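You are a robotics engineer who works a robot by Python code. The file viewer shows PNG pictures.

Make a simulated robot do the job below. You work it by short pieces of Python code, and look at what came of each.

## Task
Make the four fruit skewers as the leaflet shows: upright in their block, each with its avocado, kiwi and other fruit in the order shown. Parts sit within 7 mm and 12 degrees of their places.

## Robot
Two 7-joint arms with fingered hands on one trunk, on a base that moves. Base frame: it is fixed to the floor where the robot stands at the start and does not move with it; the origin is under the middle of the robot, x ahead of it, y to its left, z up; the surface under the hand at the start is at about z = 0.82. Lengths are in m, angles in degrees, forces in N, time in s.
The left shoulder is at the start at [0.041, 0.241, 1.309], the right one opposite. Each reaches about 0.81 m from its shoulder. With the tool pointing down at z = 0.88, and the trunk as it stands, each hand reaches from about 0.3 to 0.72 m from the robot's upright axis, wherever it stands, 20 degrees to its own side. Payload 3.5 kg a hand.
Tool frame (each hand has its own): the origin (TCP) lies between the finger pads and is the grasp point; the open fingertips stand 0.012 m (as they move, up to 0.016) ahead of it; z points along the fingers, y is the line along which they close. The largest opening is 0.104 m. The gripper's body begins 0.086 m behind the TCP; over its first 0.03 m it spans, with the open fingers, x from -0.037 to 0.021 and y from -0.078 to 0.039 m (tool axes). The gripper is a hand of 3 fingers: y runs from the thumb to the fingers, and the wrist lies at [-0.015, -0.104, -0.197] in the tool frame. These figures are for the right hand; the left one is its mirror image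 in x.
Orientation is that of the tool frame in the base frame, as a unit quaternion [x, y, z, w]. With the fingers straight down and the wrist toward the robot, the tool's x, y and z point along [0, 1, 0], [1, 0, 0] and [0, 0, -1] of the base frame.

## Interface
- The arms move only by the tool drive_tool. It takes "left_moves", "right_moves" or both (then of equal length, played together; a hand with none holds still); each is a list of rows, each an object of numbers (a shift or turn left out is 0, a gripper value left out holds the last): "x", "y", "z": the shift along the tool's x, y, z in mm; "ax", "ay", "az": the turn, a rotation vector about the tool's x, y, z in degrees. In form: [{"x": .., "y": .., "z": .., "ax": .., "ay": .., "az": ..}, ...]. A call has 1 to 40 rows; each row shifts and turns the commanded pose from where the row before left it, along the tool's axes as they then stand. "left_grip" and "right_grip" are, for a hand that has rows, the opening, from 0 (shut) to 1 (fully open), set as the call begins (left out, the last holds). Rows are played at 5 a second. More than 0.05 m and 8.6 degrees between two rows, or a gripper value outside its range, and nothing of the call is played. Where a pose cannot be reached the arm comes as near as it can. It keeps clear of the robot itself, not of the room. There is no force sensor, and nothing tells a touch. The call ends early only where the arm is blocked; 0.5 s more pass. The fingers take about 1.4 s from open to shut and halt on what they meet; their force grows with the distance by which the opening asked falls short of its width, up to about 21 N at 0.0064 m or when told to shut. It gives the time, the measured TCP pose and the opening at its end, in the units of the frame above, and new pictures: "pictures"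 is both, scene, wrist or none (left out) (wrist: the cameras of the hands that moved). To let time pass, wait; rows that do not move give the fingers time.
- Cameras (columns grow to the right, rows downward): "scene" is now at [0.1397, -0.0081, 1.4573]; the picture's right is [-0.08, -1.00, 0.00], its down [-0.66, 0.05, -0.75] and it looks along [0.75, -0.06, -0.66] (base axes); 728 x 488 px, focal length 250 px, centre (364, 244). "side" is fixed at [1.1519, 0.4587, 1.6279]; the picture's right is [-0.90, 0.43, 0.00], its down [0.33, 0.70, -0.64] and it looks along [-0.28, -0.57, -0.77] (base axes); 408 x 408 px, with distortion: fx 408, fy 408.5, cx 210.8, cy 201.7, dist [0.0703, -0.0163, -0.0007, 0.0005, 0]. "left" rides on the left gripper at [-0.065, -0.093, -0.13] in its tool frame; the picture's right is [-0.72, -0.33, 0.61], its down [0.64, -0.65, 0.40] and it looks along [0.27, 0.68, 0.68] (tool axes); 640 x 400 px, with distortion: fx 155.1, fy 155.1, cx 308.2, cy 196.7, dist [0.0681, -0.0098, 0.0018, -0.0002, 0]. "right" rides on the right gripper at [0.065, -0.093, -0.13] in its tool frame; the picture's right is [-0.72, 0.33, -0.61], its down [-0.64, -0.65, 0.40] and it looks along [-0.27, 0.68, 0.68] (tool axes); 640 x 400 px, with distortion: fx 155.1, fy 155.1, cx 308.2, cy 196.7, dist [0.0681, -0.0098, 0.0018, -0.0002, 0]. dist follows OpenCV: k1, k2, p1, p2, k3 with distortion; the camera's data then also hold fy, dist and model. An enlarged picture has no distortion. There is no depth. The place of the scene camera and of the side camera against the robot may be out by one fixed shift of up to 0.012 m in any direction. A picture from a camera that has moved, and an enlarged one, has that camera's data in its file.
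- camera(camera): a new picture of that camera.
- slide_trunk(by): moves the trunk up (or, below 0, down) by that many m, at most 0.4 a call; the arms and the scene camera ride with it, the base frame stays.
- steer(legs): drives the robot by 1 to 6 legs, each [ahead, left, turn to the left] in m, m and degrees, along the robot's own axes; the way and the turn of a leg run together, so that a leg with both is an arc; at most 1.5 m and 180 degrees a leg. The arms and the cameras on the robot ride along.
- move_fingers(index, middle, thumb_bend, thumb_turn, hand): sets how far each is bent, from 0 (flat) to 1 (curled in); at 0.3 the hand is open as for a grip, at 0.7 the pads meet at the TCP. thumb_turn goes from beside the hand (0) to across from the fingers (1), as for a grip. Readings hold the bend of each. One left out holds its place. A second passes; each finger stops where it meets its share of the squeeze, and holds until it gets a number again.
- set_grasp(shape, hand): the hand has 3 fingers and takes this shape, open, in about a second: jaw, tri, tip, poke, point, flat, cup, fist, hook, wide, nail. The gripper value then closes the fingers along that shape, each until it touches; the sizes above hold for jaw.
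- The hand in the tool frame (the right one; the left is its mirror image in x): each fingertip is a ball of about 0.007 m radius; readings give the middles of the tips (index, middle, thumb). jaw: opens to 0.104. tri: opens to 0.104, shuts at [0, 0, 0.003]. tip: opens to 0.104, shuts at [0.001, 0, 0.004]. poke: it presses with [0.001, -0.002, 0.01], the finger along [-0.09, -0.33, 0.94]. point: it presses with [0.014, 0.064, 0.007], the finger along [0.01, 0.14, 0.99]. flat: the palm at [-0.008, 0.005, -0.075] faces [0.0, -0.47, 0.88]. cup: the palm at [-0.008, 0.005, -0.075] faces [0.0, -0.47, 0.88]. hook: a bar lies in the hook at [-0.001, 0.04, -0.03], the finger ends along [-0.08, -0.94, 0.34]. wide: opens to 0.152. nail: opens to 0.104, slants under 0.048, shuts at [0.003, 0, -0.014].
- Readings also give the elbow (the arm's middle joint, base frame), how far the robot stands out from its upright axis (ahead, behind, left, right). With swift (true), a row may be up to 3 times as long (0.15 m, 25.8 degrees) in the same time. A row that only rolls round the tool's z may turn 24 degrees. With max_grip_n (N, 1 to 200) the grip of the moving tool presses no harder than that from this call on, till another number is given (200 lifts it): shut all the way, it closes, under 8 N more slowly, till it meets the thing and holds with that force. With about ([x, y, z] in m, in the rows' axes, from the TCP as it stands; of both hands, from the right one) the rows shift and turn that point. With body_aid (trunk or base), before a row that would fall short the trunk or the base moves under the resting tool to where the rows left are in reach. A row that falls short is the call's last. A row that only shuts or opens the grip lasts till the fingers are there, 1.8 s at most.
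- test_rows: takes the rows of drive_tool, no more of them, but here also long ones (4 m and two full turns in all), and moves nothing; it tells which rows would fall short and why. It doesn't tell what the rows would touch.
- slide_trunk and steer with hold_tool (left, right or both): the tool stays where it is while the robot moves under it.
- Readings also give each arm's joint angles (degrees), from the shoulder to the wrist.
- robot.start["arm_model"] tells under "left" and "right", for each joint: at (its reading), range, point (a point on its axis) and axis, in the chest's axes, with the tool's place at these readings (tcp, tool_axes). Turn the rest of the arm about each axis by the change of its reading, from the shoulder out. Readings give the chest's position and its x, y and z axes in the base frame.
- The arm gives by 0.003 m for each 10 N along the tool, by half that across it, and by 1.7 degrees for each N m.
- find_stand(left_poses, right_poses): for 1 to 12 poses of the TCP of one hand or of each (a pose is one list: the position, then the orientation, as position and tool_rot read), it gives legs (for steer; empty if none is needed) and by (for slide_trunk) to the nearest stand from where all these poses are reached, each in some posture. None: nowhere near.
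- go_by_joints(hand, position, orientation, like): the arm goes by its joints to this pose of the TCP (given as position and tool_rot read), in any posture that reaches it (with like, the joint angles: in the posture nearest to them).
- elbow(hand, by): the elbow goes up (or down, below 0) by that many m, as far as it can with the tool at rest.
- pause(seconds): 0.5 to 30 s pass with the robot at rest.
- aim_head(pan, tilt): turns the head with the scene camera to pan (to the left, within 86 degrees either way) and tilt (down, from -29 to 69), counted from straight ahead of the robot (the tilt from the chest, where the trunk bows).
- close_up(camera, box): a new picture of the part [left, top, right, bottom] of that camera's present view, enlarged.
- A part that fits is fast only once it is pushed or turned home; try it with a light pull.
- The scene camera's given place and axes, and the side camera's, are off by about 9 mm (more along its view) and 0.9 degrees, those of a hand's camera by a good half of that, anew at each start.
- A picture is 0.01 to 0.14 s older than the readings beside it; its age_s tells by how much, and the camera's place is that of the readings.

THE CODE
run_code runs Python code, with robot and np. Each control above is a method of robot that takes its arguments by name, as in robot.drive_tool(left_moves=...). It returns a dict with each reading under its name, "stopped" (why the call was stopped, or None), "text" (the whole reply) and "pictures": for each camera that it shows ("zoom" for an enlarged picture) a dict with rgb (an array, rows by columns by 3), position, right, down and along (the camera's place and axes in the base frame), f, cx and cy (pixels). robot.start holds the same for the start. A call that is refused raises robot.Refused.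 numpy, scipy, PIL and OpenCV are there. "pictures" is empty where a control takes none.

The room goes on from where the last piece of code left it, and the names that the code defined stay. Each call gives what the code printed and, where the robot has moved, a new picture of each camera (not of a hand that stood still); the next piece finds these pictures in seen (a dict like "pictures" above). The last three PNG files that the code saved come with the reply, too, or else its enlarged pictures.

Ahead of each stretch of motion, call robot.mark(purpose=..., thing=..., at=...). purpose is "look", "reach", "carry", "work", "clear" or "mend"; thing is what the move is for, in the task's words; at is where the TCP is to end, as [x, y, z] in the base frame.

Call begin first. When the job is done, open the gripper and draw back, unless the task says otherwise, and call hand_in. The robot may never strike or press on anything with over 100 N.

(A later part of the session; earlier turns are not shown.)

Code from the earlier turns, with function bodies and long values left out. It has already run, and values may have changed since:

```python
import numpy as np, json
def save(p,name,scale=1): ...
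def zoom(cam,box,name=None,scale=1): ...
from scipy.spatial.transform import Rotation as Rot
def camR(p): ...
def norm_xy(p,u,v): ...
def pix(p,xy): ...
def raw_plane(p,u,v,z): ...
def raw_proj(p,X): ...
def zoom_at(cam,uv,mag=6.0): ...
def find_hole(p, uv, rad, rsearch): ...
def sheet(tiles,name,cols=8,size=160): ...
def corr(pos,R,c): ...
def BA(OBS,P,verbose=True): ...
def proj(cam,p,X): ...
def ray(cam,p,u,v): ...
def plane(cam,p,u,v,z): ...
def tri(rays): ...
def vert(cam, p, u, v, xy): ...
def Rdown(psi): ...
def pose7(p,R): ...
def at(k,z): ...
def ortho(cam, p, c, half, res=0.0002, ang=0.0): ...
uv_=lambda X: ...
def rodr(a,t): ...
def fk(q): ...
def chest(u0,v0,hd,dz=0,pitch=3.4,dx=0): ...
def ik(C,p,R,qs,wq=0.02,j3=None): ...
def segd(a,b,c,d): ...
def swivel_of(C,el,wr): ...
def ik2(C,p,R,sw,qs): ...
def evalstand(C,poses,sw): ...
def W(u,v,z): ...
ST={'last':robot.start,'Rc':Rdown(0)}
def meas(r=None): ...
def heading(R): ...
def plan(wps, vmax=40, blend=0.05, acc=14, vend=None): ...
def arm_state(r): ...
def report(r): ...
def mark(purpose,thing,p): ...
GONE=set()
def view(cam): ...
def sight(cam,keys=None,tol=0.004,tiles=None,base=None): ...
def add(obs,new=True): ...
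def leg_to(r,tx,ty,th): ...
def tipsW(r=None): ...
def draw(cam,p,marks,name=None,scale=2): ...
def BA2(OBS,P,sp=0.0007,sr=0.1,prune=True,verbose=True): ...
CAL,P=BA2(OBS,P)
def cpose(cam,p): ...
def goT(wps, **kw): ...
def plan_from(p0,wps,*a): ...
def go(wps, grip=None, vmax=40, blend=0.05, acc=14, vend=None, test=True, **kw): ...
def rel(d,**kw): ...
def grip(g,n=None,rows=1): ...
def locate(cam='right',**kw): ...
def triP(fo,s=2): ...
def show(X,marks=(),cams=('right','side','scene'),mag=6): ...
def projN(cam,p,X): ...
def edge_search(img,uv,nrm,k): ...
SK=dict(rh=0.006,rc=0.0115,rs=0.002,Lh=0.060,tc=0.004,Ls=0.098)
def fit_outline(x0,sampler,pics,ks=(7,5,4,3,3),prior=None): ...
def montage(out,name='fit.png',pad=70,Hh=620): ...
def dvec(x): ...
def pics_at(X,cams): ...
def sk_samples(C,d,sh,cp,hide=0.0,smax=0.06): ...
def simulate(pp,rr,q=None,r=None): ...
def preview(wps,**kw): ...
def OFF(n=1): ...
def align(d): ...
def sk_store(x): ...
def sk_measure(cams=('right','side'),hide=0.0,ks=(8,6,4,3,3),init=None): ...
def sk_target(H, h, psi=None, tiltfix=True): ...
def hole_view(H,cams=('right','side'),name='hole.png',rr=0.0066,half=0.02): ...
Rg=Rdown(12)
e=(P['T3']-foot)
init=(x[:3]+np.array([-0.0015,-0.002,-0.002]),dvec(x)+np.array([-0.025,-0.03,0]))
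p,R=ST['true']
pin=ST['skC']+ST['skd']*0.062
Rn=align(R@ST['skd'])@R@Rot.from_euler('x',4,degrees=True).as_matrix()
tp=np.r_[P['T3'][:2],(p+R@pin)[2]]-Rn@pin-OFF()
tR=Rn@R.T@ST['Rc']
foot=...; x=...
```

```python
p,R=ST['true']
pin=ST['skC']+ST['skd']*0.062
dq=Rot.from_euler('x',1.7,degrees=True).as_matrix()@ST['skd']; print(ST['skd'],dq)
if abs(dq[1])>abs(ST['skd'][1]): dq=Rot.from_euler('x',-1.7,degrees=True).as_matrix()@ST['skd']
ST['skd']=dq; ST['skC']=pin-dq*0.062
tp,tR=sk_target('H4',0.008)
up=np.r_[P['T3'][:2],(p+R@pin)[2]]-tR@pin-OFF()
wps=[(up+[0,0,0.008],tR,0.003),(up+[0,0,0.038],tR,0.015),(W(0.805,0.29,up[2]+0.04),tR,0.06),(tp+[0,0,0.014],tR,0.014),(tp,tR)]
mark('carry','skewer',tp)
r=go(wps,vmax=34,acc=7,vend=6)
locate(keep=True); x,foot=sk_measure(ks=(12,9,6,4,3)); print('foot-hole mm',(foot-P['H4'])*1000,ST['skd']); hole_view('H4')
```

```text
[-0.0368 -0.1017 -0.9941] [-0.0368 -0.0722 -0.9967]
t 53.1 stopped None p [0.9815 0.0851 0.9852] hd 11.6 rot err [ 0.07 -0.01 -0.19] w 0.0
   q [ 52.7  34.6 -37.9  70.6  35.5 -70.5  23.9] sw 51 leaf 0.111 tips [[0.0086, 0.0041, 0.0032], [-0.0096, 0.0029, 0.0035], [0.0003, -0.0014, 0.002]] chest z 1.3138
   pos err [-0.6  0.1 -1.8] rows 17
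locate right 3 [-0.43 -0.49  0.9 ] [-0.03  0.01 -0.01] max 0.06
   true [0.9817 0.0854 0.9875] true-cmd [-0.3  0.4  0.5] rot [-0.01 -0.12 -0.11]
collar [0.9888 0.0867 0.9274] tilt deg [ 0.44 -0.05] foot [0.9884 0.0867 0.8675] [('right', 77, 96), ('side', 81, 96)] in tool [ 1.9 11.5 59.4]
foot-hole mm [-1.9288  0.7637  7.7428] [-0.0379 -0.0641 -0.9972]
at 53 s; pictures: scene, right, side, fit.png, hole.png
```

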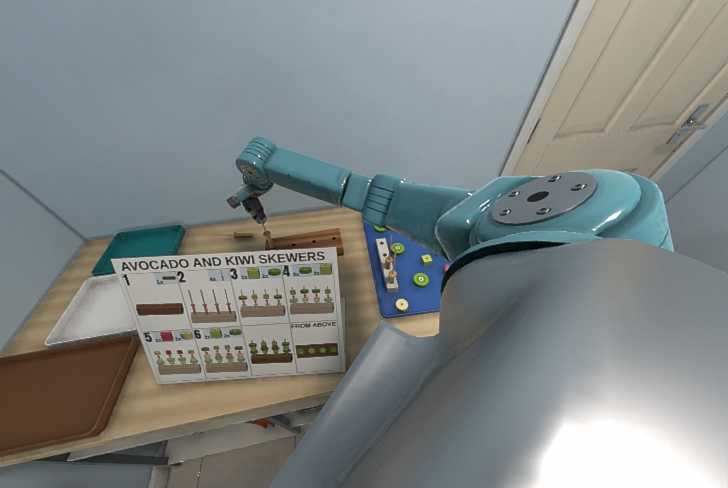

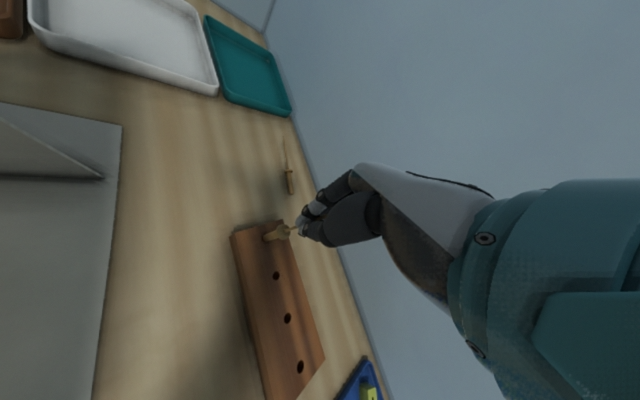

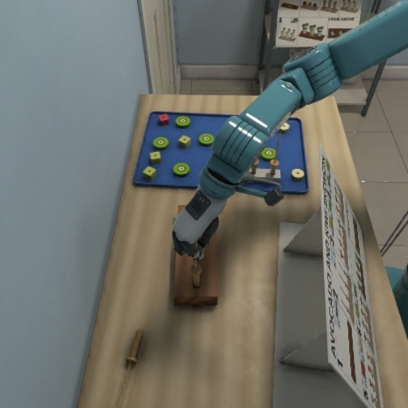

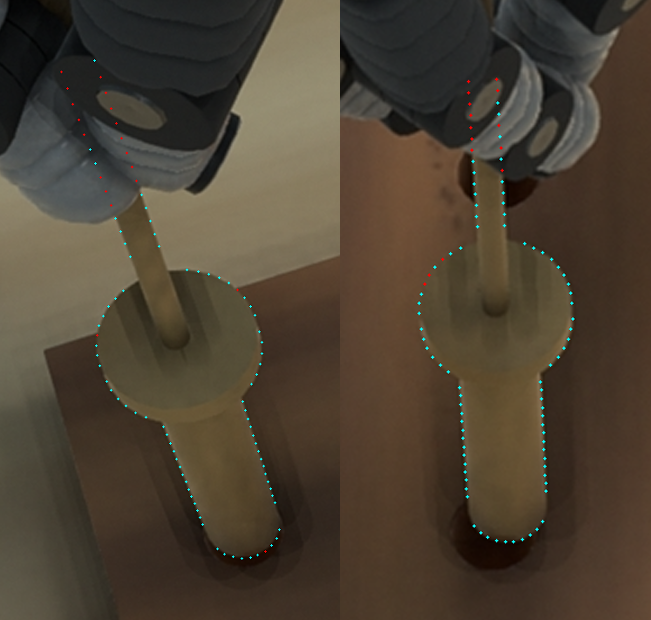

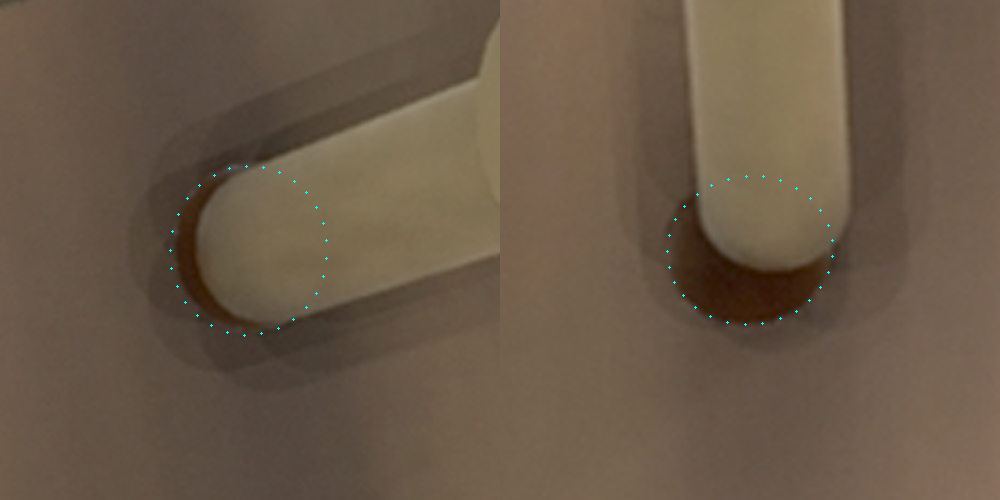

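```python
def sk_align(H,foot,h=0.0025):
    e=P[H]+[0,0,h]-foot; mark('carry','skewer',ST['pc']+e)
    go([(ST['pc']+e,ST['Rc'])],vmax=4,acc=3)
    locate(); x,foot=sk_measure(ks=(6,4,3)); print('foot-hole mm',(foot-P[H])*1000); return x,foot
x,foot=sk_align('H4',foot)
e=(P['H4']-foot)
if np.hypot(*e[:2])<0.0011:
    a=ST['pc']+np.r_[e[:2]*0.8,-0.002]; b=a+[0,0,-0.012]; mark('carry','skewer',b)
    r=go([(a,ST['Rc'],0.001),(b,ST['Rc'])],vmax=4,acc=2)
    locate(); x,foot=sk_measure(hide=0.013,ks=(8,6,4,3)); print('foot-hole mm',(foot-P['H4'])*1000)
hole_view('H4')
```

```text
t 54.0 stopped None p [0.9824 0.0858 0.982 ] hd 11.9 rot err [ 0.09 -0.16  0.06] w 0.0
   q [ 52.5  34.3 -37.9  69.5  35.4 -69.4  23.5] sw 51 leaf 0.109 tips [[0.0086, 0.0041, 0.0032], [-0.0096, 0.0029, 0.0035], [0.0003, -0.0014, 0.002]] chest z 1.3138
   pos err [-1.6  1.6  0.3] rows 3
locate right 3 [-0.57 -0.08  0.24] [-0.01  0.01 -0.  ] max 0.07
   true [0.9835 0.0846 0.9819] true-cmd [-0.5  0.3  0.2] rot [-0.03 -0.22 -0.08]
collar [0.9902 0.0855 0.9221] tilt deg [0.6  0.38] foot [0.9896 0.0851 0.8622] [('right', 70, 96), ('side', 78, 96)] in tool [ 1.7 10.9 59.1]
foot-hole mm [-0.7029 -0.8322  2.4471]
t 55.6 stopped None p [0.9833 0.0852 0.9676] hd 11.9 rot err [ 0.09 -0.16  0.06] w 0.0
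   q [ 51.9  33.5 -38.2  67.4  34.8 -67.3  23.1] sw 51 leaf 0.103 tips [[0.0086, 0.0041, 0.0032], [-0.0096, 0.0029, 0.0035], [0.0003, -0.0014, 0.002]] chest z 1.3138
   pos err [-1.2  0.3 -0.1] rows 6
locate right 3 [-1.41 -0.43  0.43] [-0.02  0.01 -0.02] max 0.06
   true [0.9848 0.0848 0.9685] true-cmd [ 0.3 -0.   0.8] rot [ 0.08 -0.1  -0.04]
collar [0.9918 0.0863 0.9082] tilt deg [ 0.59 -0.2 ] foot [0.9912 0.0865 0.8483] [('right', 68, 86), ('side', 71, 86)] in tool [ 2.  11.4 59.6]
foot-hole mm [  0.9437   0.5803 -11.4794]
at 56 s; pictures: scene, right, side, fit.png, hole.png
```

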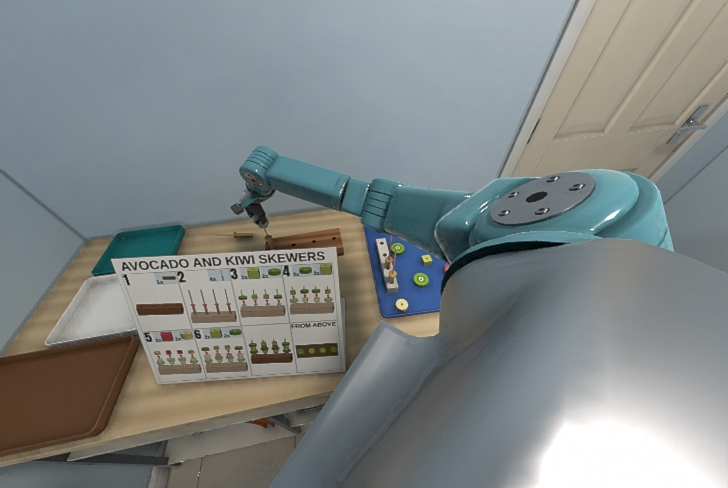

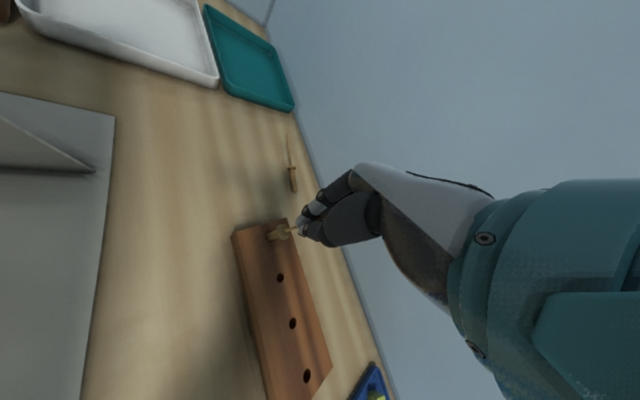

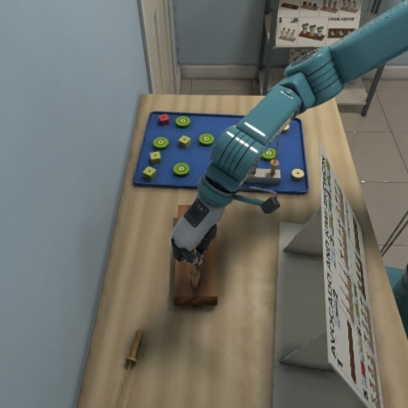

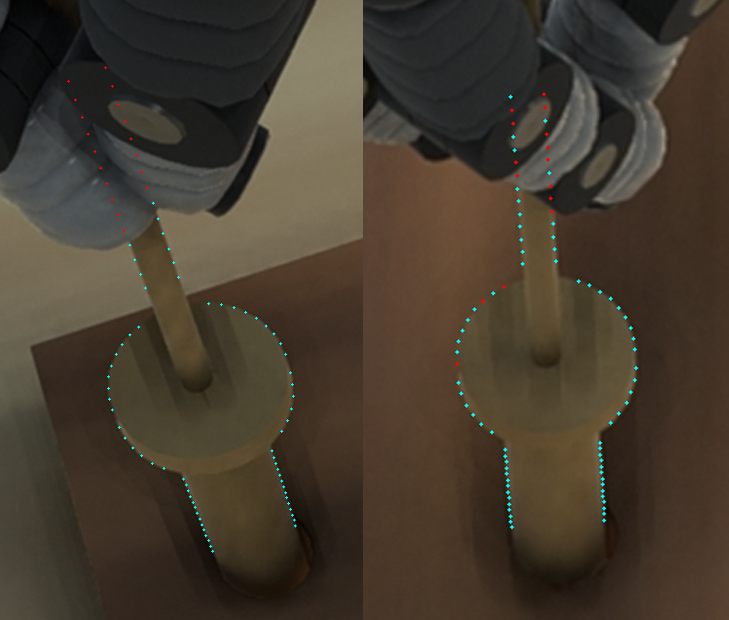

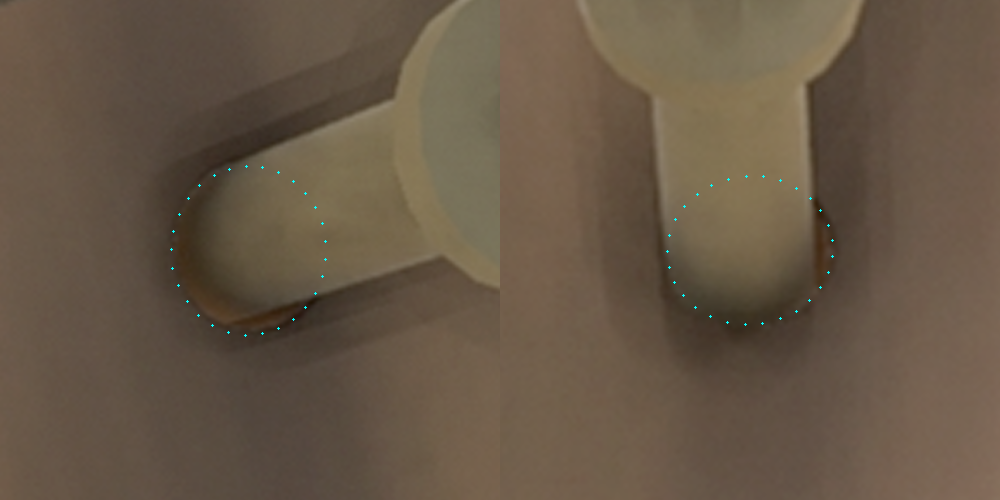

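```python
b=ST['pc']+[-0.0016,-0.0003,-0.022]; mark('work','skewer',b)
r=go([(b,ST['Rc'])],vmax=6,acc=3)
locate()
x,foot=sk_measure(hide=0.03,ks=(10,8,6,4,3),init=(np.r_[P['H4'][:2],0.889],np.array([0,0,1.]))); print('foot-hole mm',(foot-P['H4'])*1000)
hole_view('H4')
```

```text
t 57.1 stopped None p [0.9835 0.0833 0.9432] hd 11.9 rot err [ 0.09 -0.16  0.06] w 0.0
   q [ 50.2  32.7 -38.4  65.2  34.  -64.1  22.8] sw 51 leaf 0.092 tips [[0.0086, 0.0041, 0.0032], [-0.0089, 0.002, 0.003], [0.0003, -0.0014, 0.002]] chest z 1.3138
   pos err [ 0.6 -1.3 -2.5] rows 6
locate right 3 [-0.9   1.44  0.03] [0.   0.02 0.01] max 0.12
   true [0.9836 0.0835 0.9457] true-cmd [ 0.7 -1.1 -0. ] rot [ 0.1  -0.11 -0.09]
collar [0.991  0.0853 0.8905] tilt deg [ 0.45 -0.21] foot [0.9906 0.0855 0.8306] [('right', 71, 86), ('side', 69, 86)] in tool [ 2.1 11.5 54.5]
foot-hole mm [  0.2785  -0.4023 -29.1769]
at 57 s; pictures: scene, right, side, fit.png, hole.png
```

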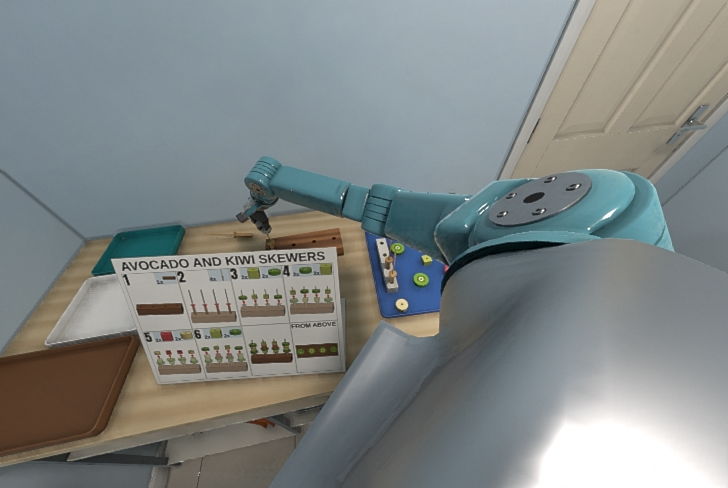

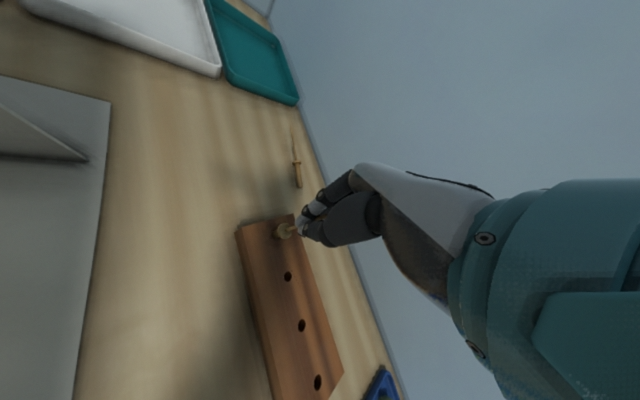

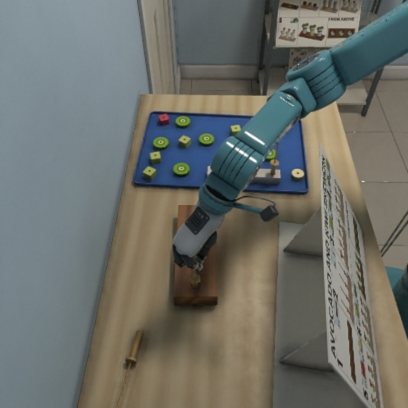

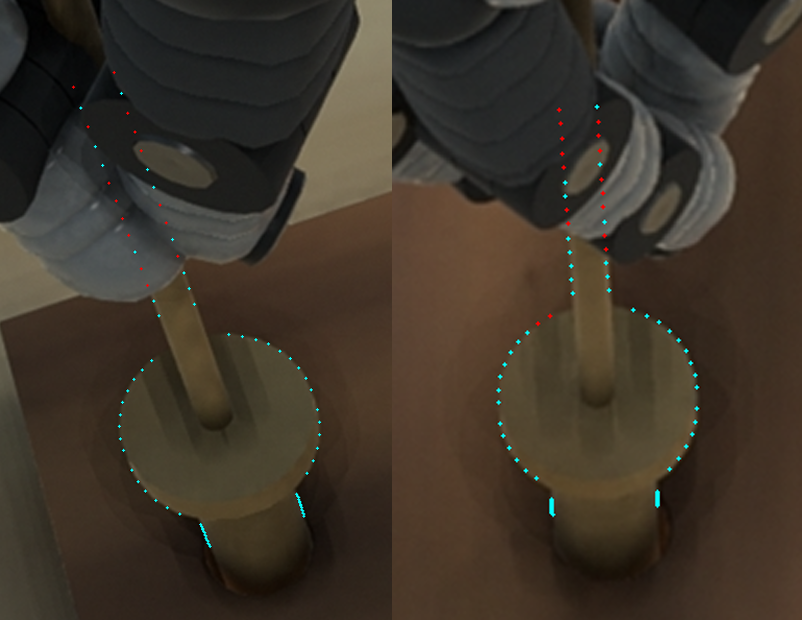

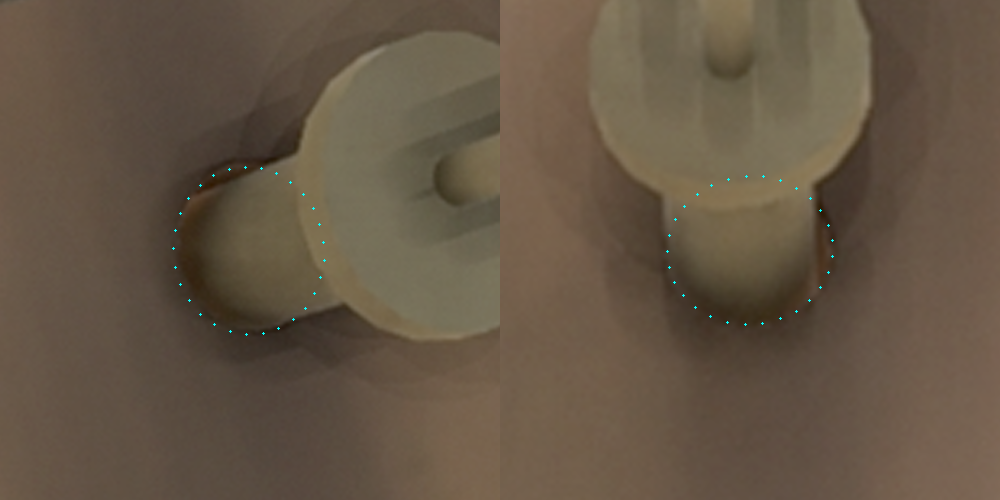

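```python
RS=ST['Rc'].copy(); SKD=np.array([-0.036,-0.066,-0.9972]); SKD/=np.linalg.norm(SKD); SKC=np.array([0.0019,0.0112,0.0594])
def sk_grasp_pose(T): return np.r_[P[T][:2],0.8907]-RS@SKC
def sk_release_to(T):
    p0=ST['pc'].copy(); up=np.r_[p0[:2],1.022]
    mark('clear','skewer',up); grip(0.19)
    g=sk_grasp_pose(T)-np.array([0.0017,-0.0002,0.0012]); a=np.r_[g[:2],1.012]
    mark('reach','skewer',a)
    wps=[(up,RS,0.02),(W(0.80,0.30,1.024),RS,0.06),(a+[0,0,0.01],RS,0.01),(a,RS)]
    go(wps,vmax=38,acc=12,vend=8)
    locate(keep=True)
    g=sk_grasp_pose(T)-OFF(); mark('reach','skewer',g)
    go([(np.r_[g[:2],1.0],RS,0.008),(g,RS)],vmax=20,acc=8)
    p,R=locate(); s=R.T@(np.r_[P[T][:2],p[2]+0.003]-p); print('shaft in tool',s*1000); return s
s=sk_release_to('T2')
locate('scene',verbose=False); show(ST['true'][0]-[0,0,0.015],[(P['T2'],0.001)],cams=('right','scene'))
```

```text
t 58.2 stopped None p [0.9835 0.0836 0.9435] hd 11.9 rot err [ 0.09 -0.16  0.06] w 0.0192
   q [ 50.2  32.7 -38.4  65.2  34.  -64.1  22.8] sw 51 leaf 0.092 tips [[0.009, 0.0169, 0.004], [-0.0097, 0.0168, 0.0044], [-0.0003, -0.017, 0.0037]] chest z 1.3138
t 61.8 stopped None p [ 0.706  -0.1542  1.0123] hd 11.9 rot err [ 0.09 -0.16  0.06] w 0.0193
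   q [ 29.3 118.1 -69.4 130.8  36.  -21.1  68.7] sw 134 leaf 0.253 tips [[0.009, 0.0169, 0.004], [-0.0097, 0.0168, 0.0044], [-0.0003, -0.017, 0.0037]] chest z 1.3099
   pos err [-2.7 -0.7  0.3] rows 16
locate right 14 [-0.73  0.24  0.71] [-0.04  0.   -0.01] max 0.17
   true [ 0.7072 -0.154   1.013 ] true-cmd [-1.5 -0.5  1. ] rot [ 0.1  -0.13 -0.02]
t 63.5 stopped None p [ 0.7111 -0.1544  0.95  ] hd 11.9 rot err [ 0.09 -0.16  0.06] w 0.0193
   q [ 35.3 106.7 -80.4 124.   22.1 -23.7  75.8] sw 132 leaf 0.226 tips [[0.009, 0.0169, 0.004], [-0.0097, 0.0168, 0.0044], [-0.0003, -0.017, 0.0037]] chest z 1.3099
   pos err [-0.8 -1.2  0.2] rows 6
locate right 12 [ 0.36 -0.08 -0.2 ] [ 0.07 -0.01 -0.05] max 0.54
   true [ 0.7125 -0.1544  0.9505] true-cmd [ 0.6 -1.2  0.7] rot [ 0.04 -0.13 -0.02]
shaft in tool [ 0.7908  4.6612 -3.3688]
at 64 s; pictures: scene, right, side, right.png, scene.png
```

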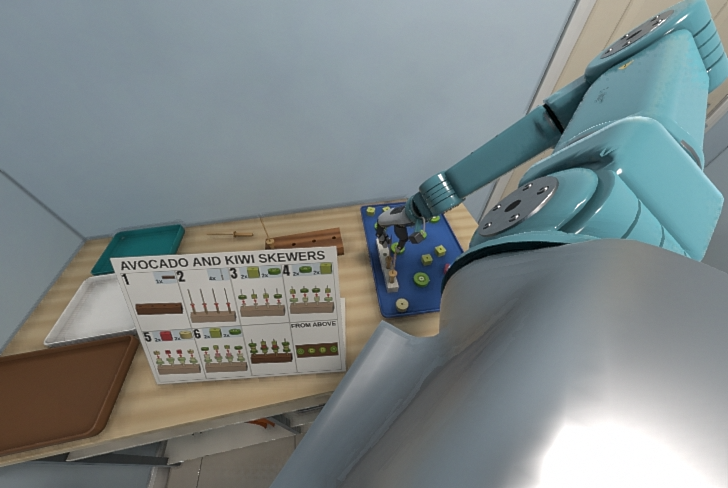

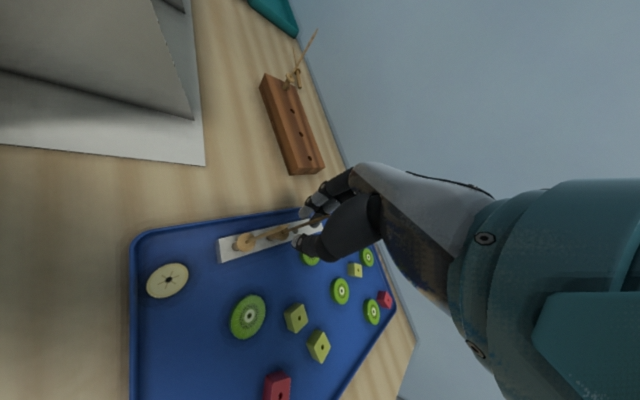

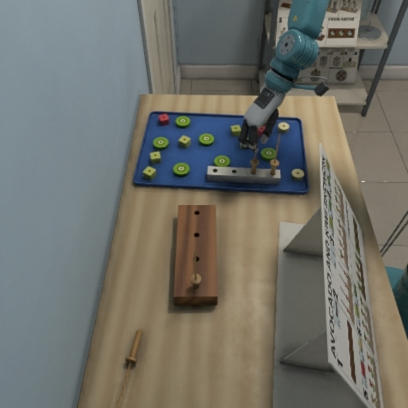

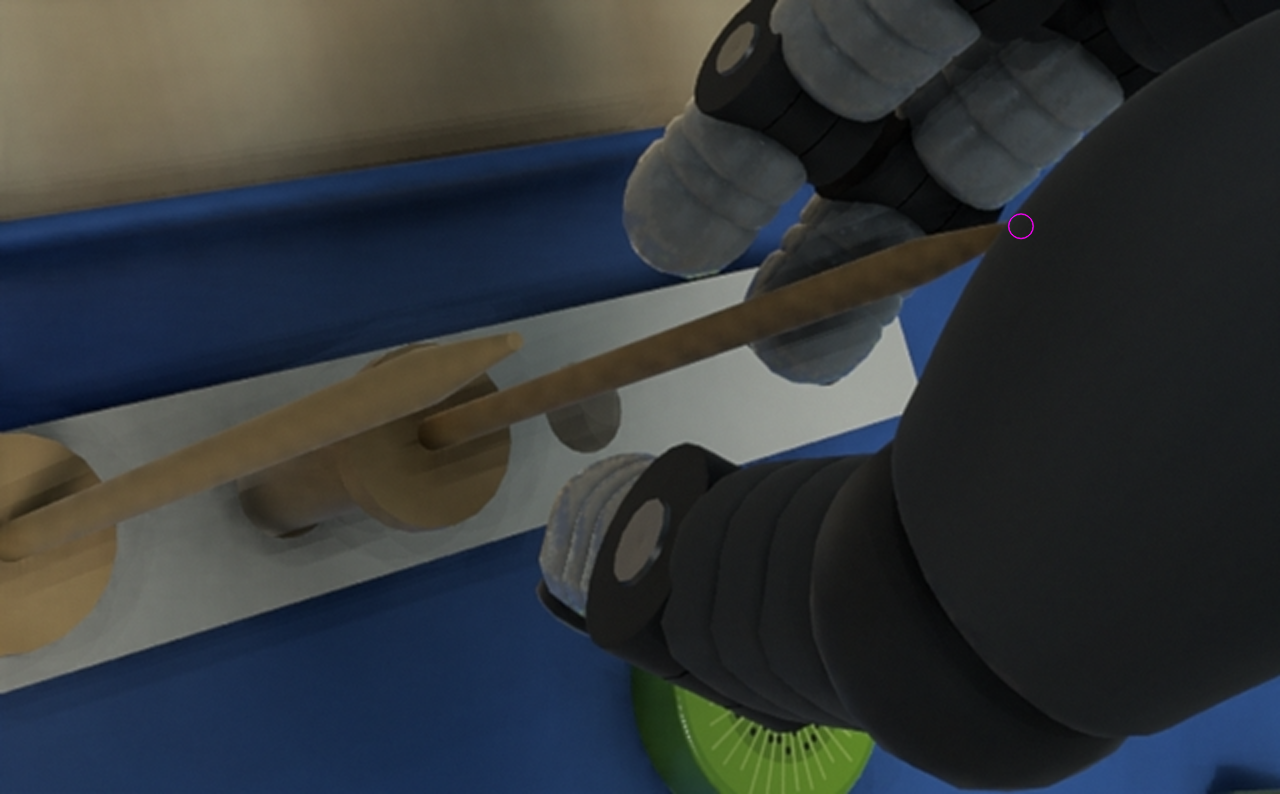

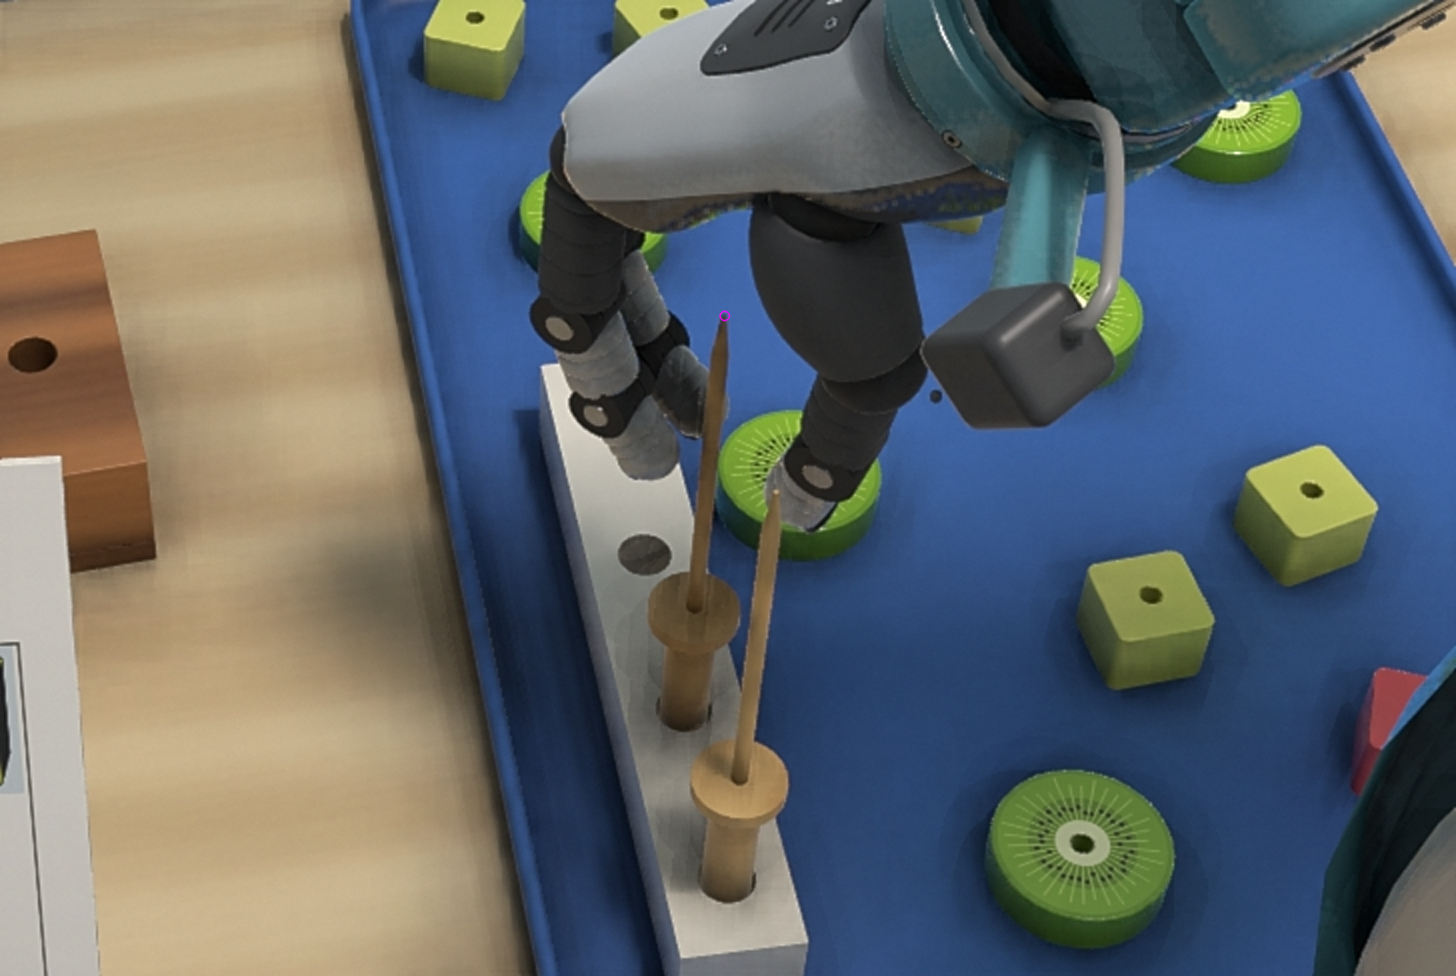

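```python
GONE.add('H4')
r=grip(0,n=4)
p,R=locate(); locate('scene',verbose=False)
x,foot=sk_measure(cams=('right','side','scene'),hide=0.024,ks=(10,8,6,4,3),init=(np.r_[P['T2'][:2],0.8907]+R@np.array([-0.0005,0.0013,0]),np.array([0.02,0,1.])))
print('at pinch',(ST['skC']+ST['skd']*0.062)*1000)
```

```text
t 64.9 stopped None p [ 0.711  -0.1544  0.9499] hd 11.9 rot err [ 0.09 -0.16  0.06] w 0.0
   q [ 35.3 106.7 -80.4 124.   22.  -23.8  75.8] sw 132 leaf 0.226 tips [[0.0087, 0.0018, 0.0039], [-0.0089, 0.0028, 0.0029], [0.0001, -0.0053, 0.0016]] chest z 1.3099
locate right 13 [ 0.35 -0.09 -0.18] [ 0.07  0.   -0.05] max 0.55
   true [ 0.7125 -0.1544  0.9504] true-cmd [ 0.6 -1.2  0.6] rot [ 0.04 -0.12 -0.02]
collar [ 0.7162 -0.1534  0.8902] tilt deg [1.16 1.56] foot [ 0.715  -0.155   0.8303] [('right', 28, 86), ('side', 79, 86), ('scene', 45, 86)] in tool [ 2.3  8.1 59.7]
at pinch [ 1.526   5.266  -2.2383]
at 65 s; pictures: scene, right, side, fit.png
```

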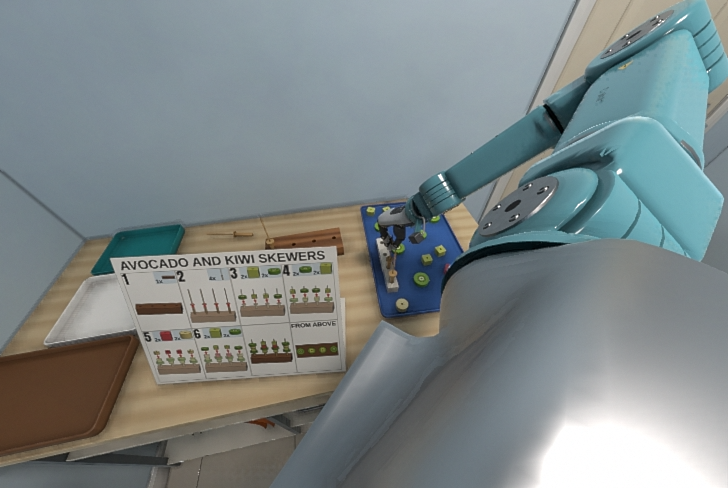

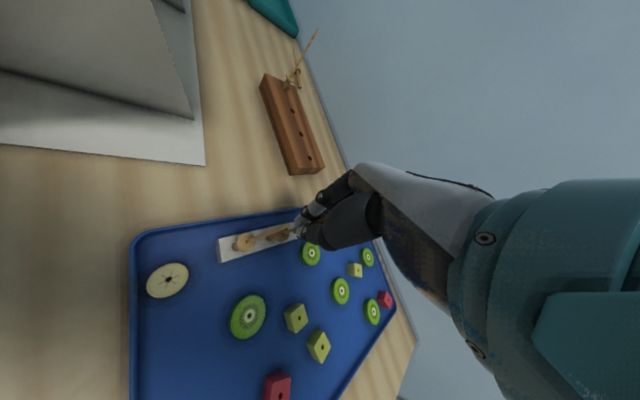

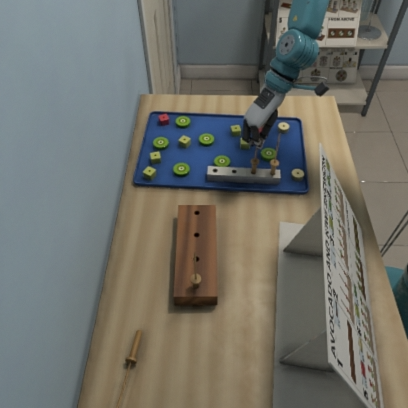

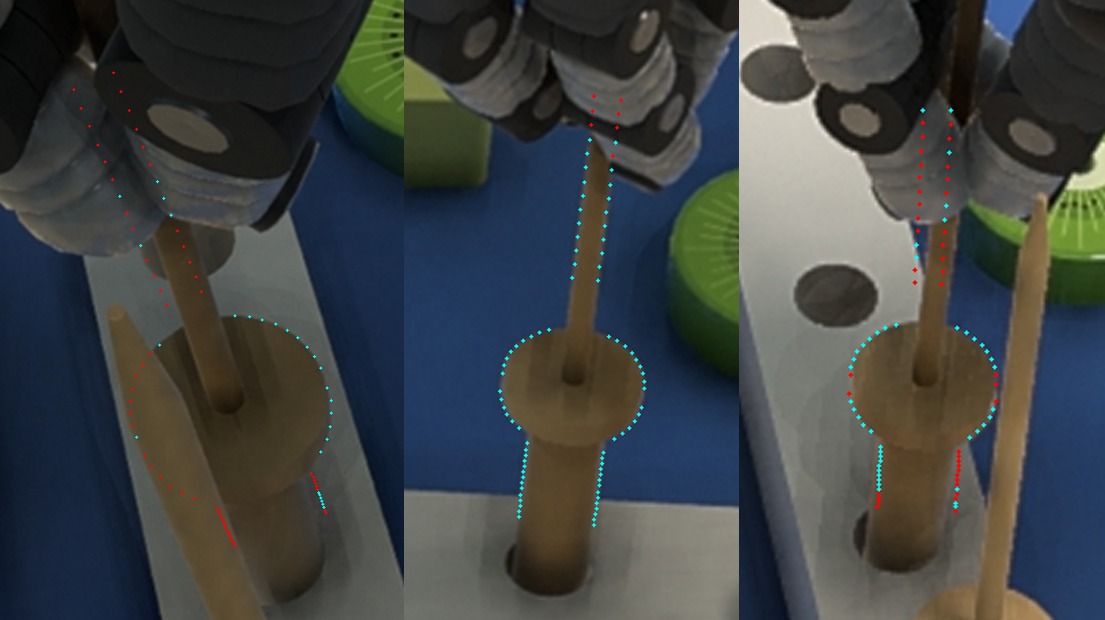

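```python
def sk_multi(inits,cams,hide,smax=0.04,ks=(5,4,3)):
    best=None; p,R=ST['true']; pics=pics_at(inits[0][0]-[0,0,0.008],cams)
    for C,d in inits:
        d=d/d[2]
        x,out=fit_outline(np.r_[C,d[0]/10,d[1]/10],lambda x,cp,c:sk_samples(x[:3],dvec(x),SK,cp,hide=hide,smax=smax),pics,ks=ks)
        sc=sum(o[3] for o in out)
        if best is None or sc>best[0]: best=(sc,x,out)
    sc,x,out=best; montage(out); sk_store(x); foot=x[:3]-dvec(x)*(SK['Lh']+SK['tc'])
    print('collar',x[:3],'tilt deg',np.degrees(dvec(x)[:2]).round(2),'foot',foot,[(o[0],int(o[3]),o[4]) for o in out],'in tool',(ST['skC']*1000).round(1),'at pinch',((ST['skC']+ST['skd']*(ST['skC'][2]+0.003))*1000).round(1))
    return x,foot
def rack_inits(T,dz=0):
    f=np.r_[P[T][:2],0.8308+dz]; L=[]
    for yy in (0.004,0.001,0.007):
        d=p+R@np.array([-0.0003,yy,-0.003])-f; d/=np.linalg.norm(d); L.append((f+d*0.0599,d))
    return L
x,foot=sk_multi(rack_inits('T2'),('right','side','scene'),0.024)
show(ST['true'][0]-[0,0,0.015],cams=('scene',))
```

```text
collar [ 0.7161 -0.1533  0.8905] tilt deg [-0.64 -1.06] foot [ 0.7168 -0.1522  0.8306] [('right', 39, 86), ('side', 84, 86), ('scene', 61, 86)] in tool [ 2.3  8.1 59.4] at pinch [-0.8  2.7 -2.7]
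at 65 s; pictures: fit.png, scene.png
```

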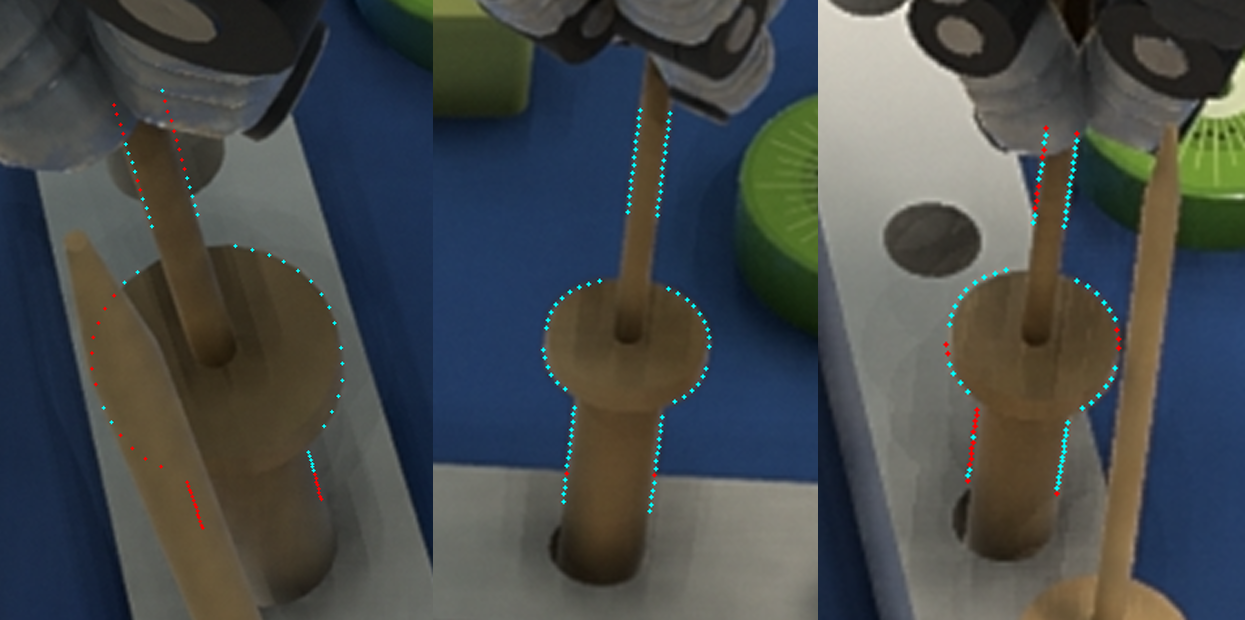

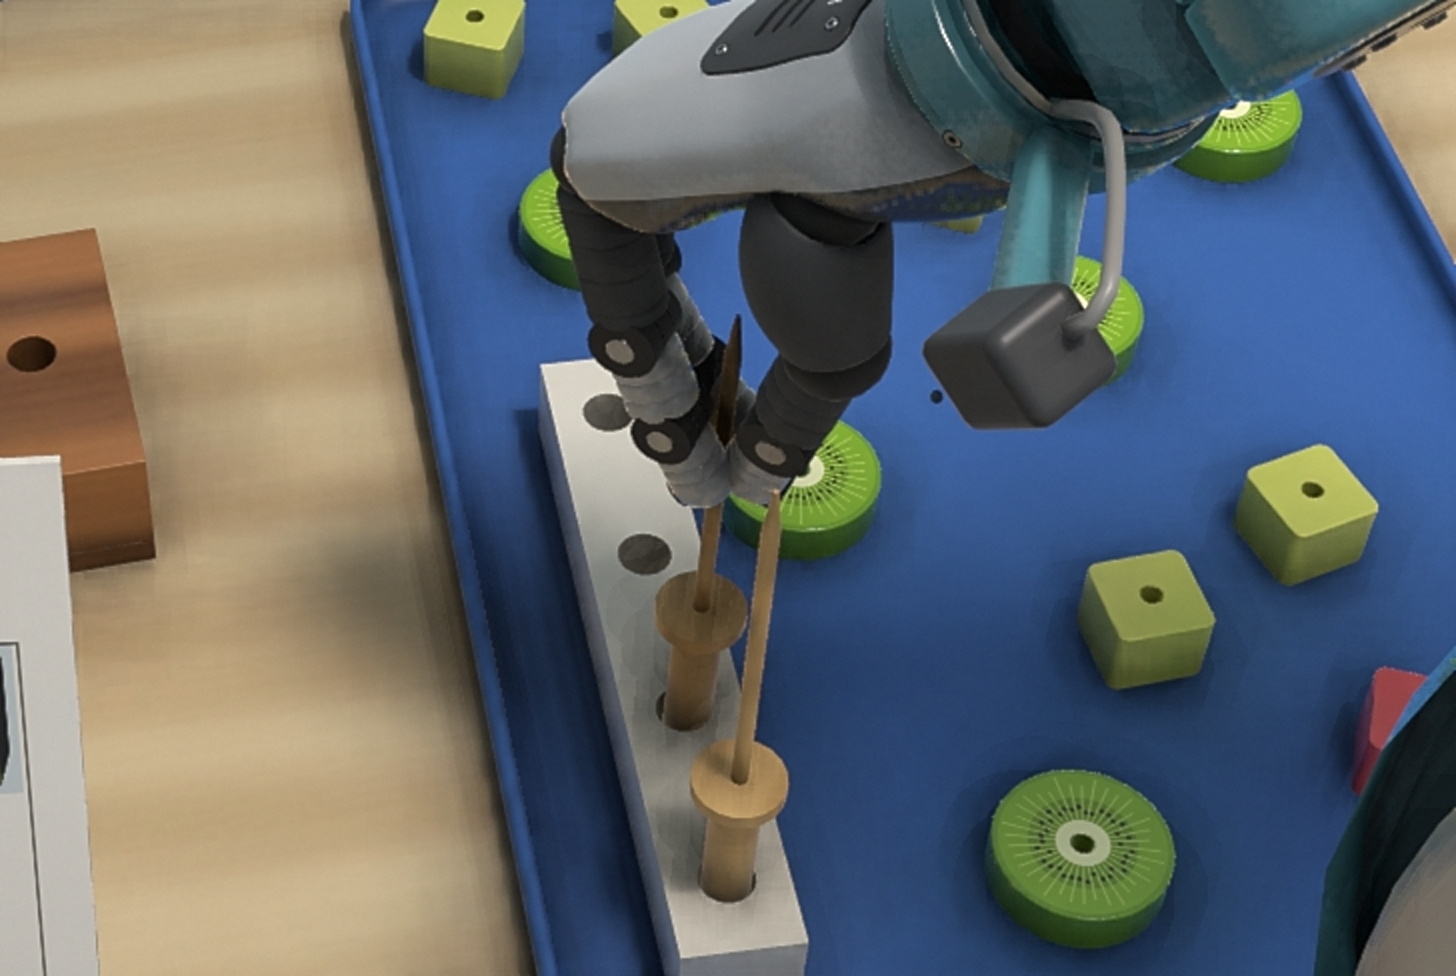

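```python
tp=ST['pc']+np.array([0.0003,0.001,0.011]); mark('carry','skewer',tp)
r=go([(tp,RS)],vmax=5,acc=3)
p,R=locate(); locate('scene',verbose=False)
x,foot=sk_multi(rack_inits('T2',0.011),('right','side','scene'),0.012); print((foot-P['T2'])[:2]*1000,ST['skd'])
```

```text
t 66.1 stopped None p [ 0.7107 -0.1521  0.9601] hd 11.9 rot err [ 0.09 -0.16  0.06] w 0.0
   q [ 34.5 108.2 -78.4 125.6  24.5 -24.2  74.4] sw 131 leaf 0.227 tips [[0.0086, 0.0005, 0.0042], [-0.0083, 0.002, 0.0027], [0.0008, -0.0031, 0.002]] chest z 1.3099
   pos err [-1.5  0.1 -0.7] rows 4
locate right 14 [ 1.1   0.05 -0.25] [ 0.02 -0.04  0.01] max 0.63
   true [ 0.7121 -0.1515  0.961 ] true-cmd [-0.1  0.7  0.2] rot [ 0.04 -0.08 -0.04]
collar [ 0.717  -0.1507  0.9016] tilt deg [-0.02  0.12] foot [ 0.717  -0.1509  0.8417] [('right', 49, 86), ('side', 86, 86), ('scene', 53, 86)] in tool [ 1.8  9.2 58.9] at pinch [-0.2  4.7 -2.8]
[-0.1193  1.6234] [-0.0324 -0.0717 -0.9969]
at 66 s; pictures: scene, right, side, fit.png
```

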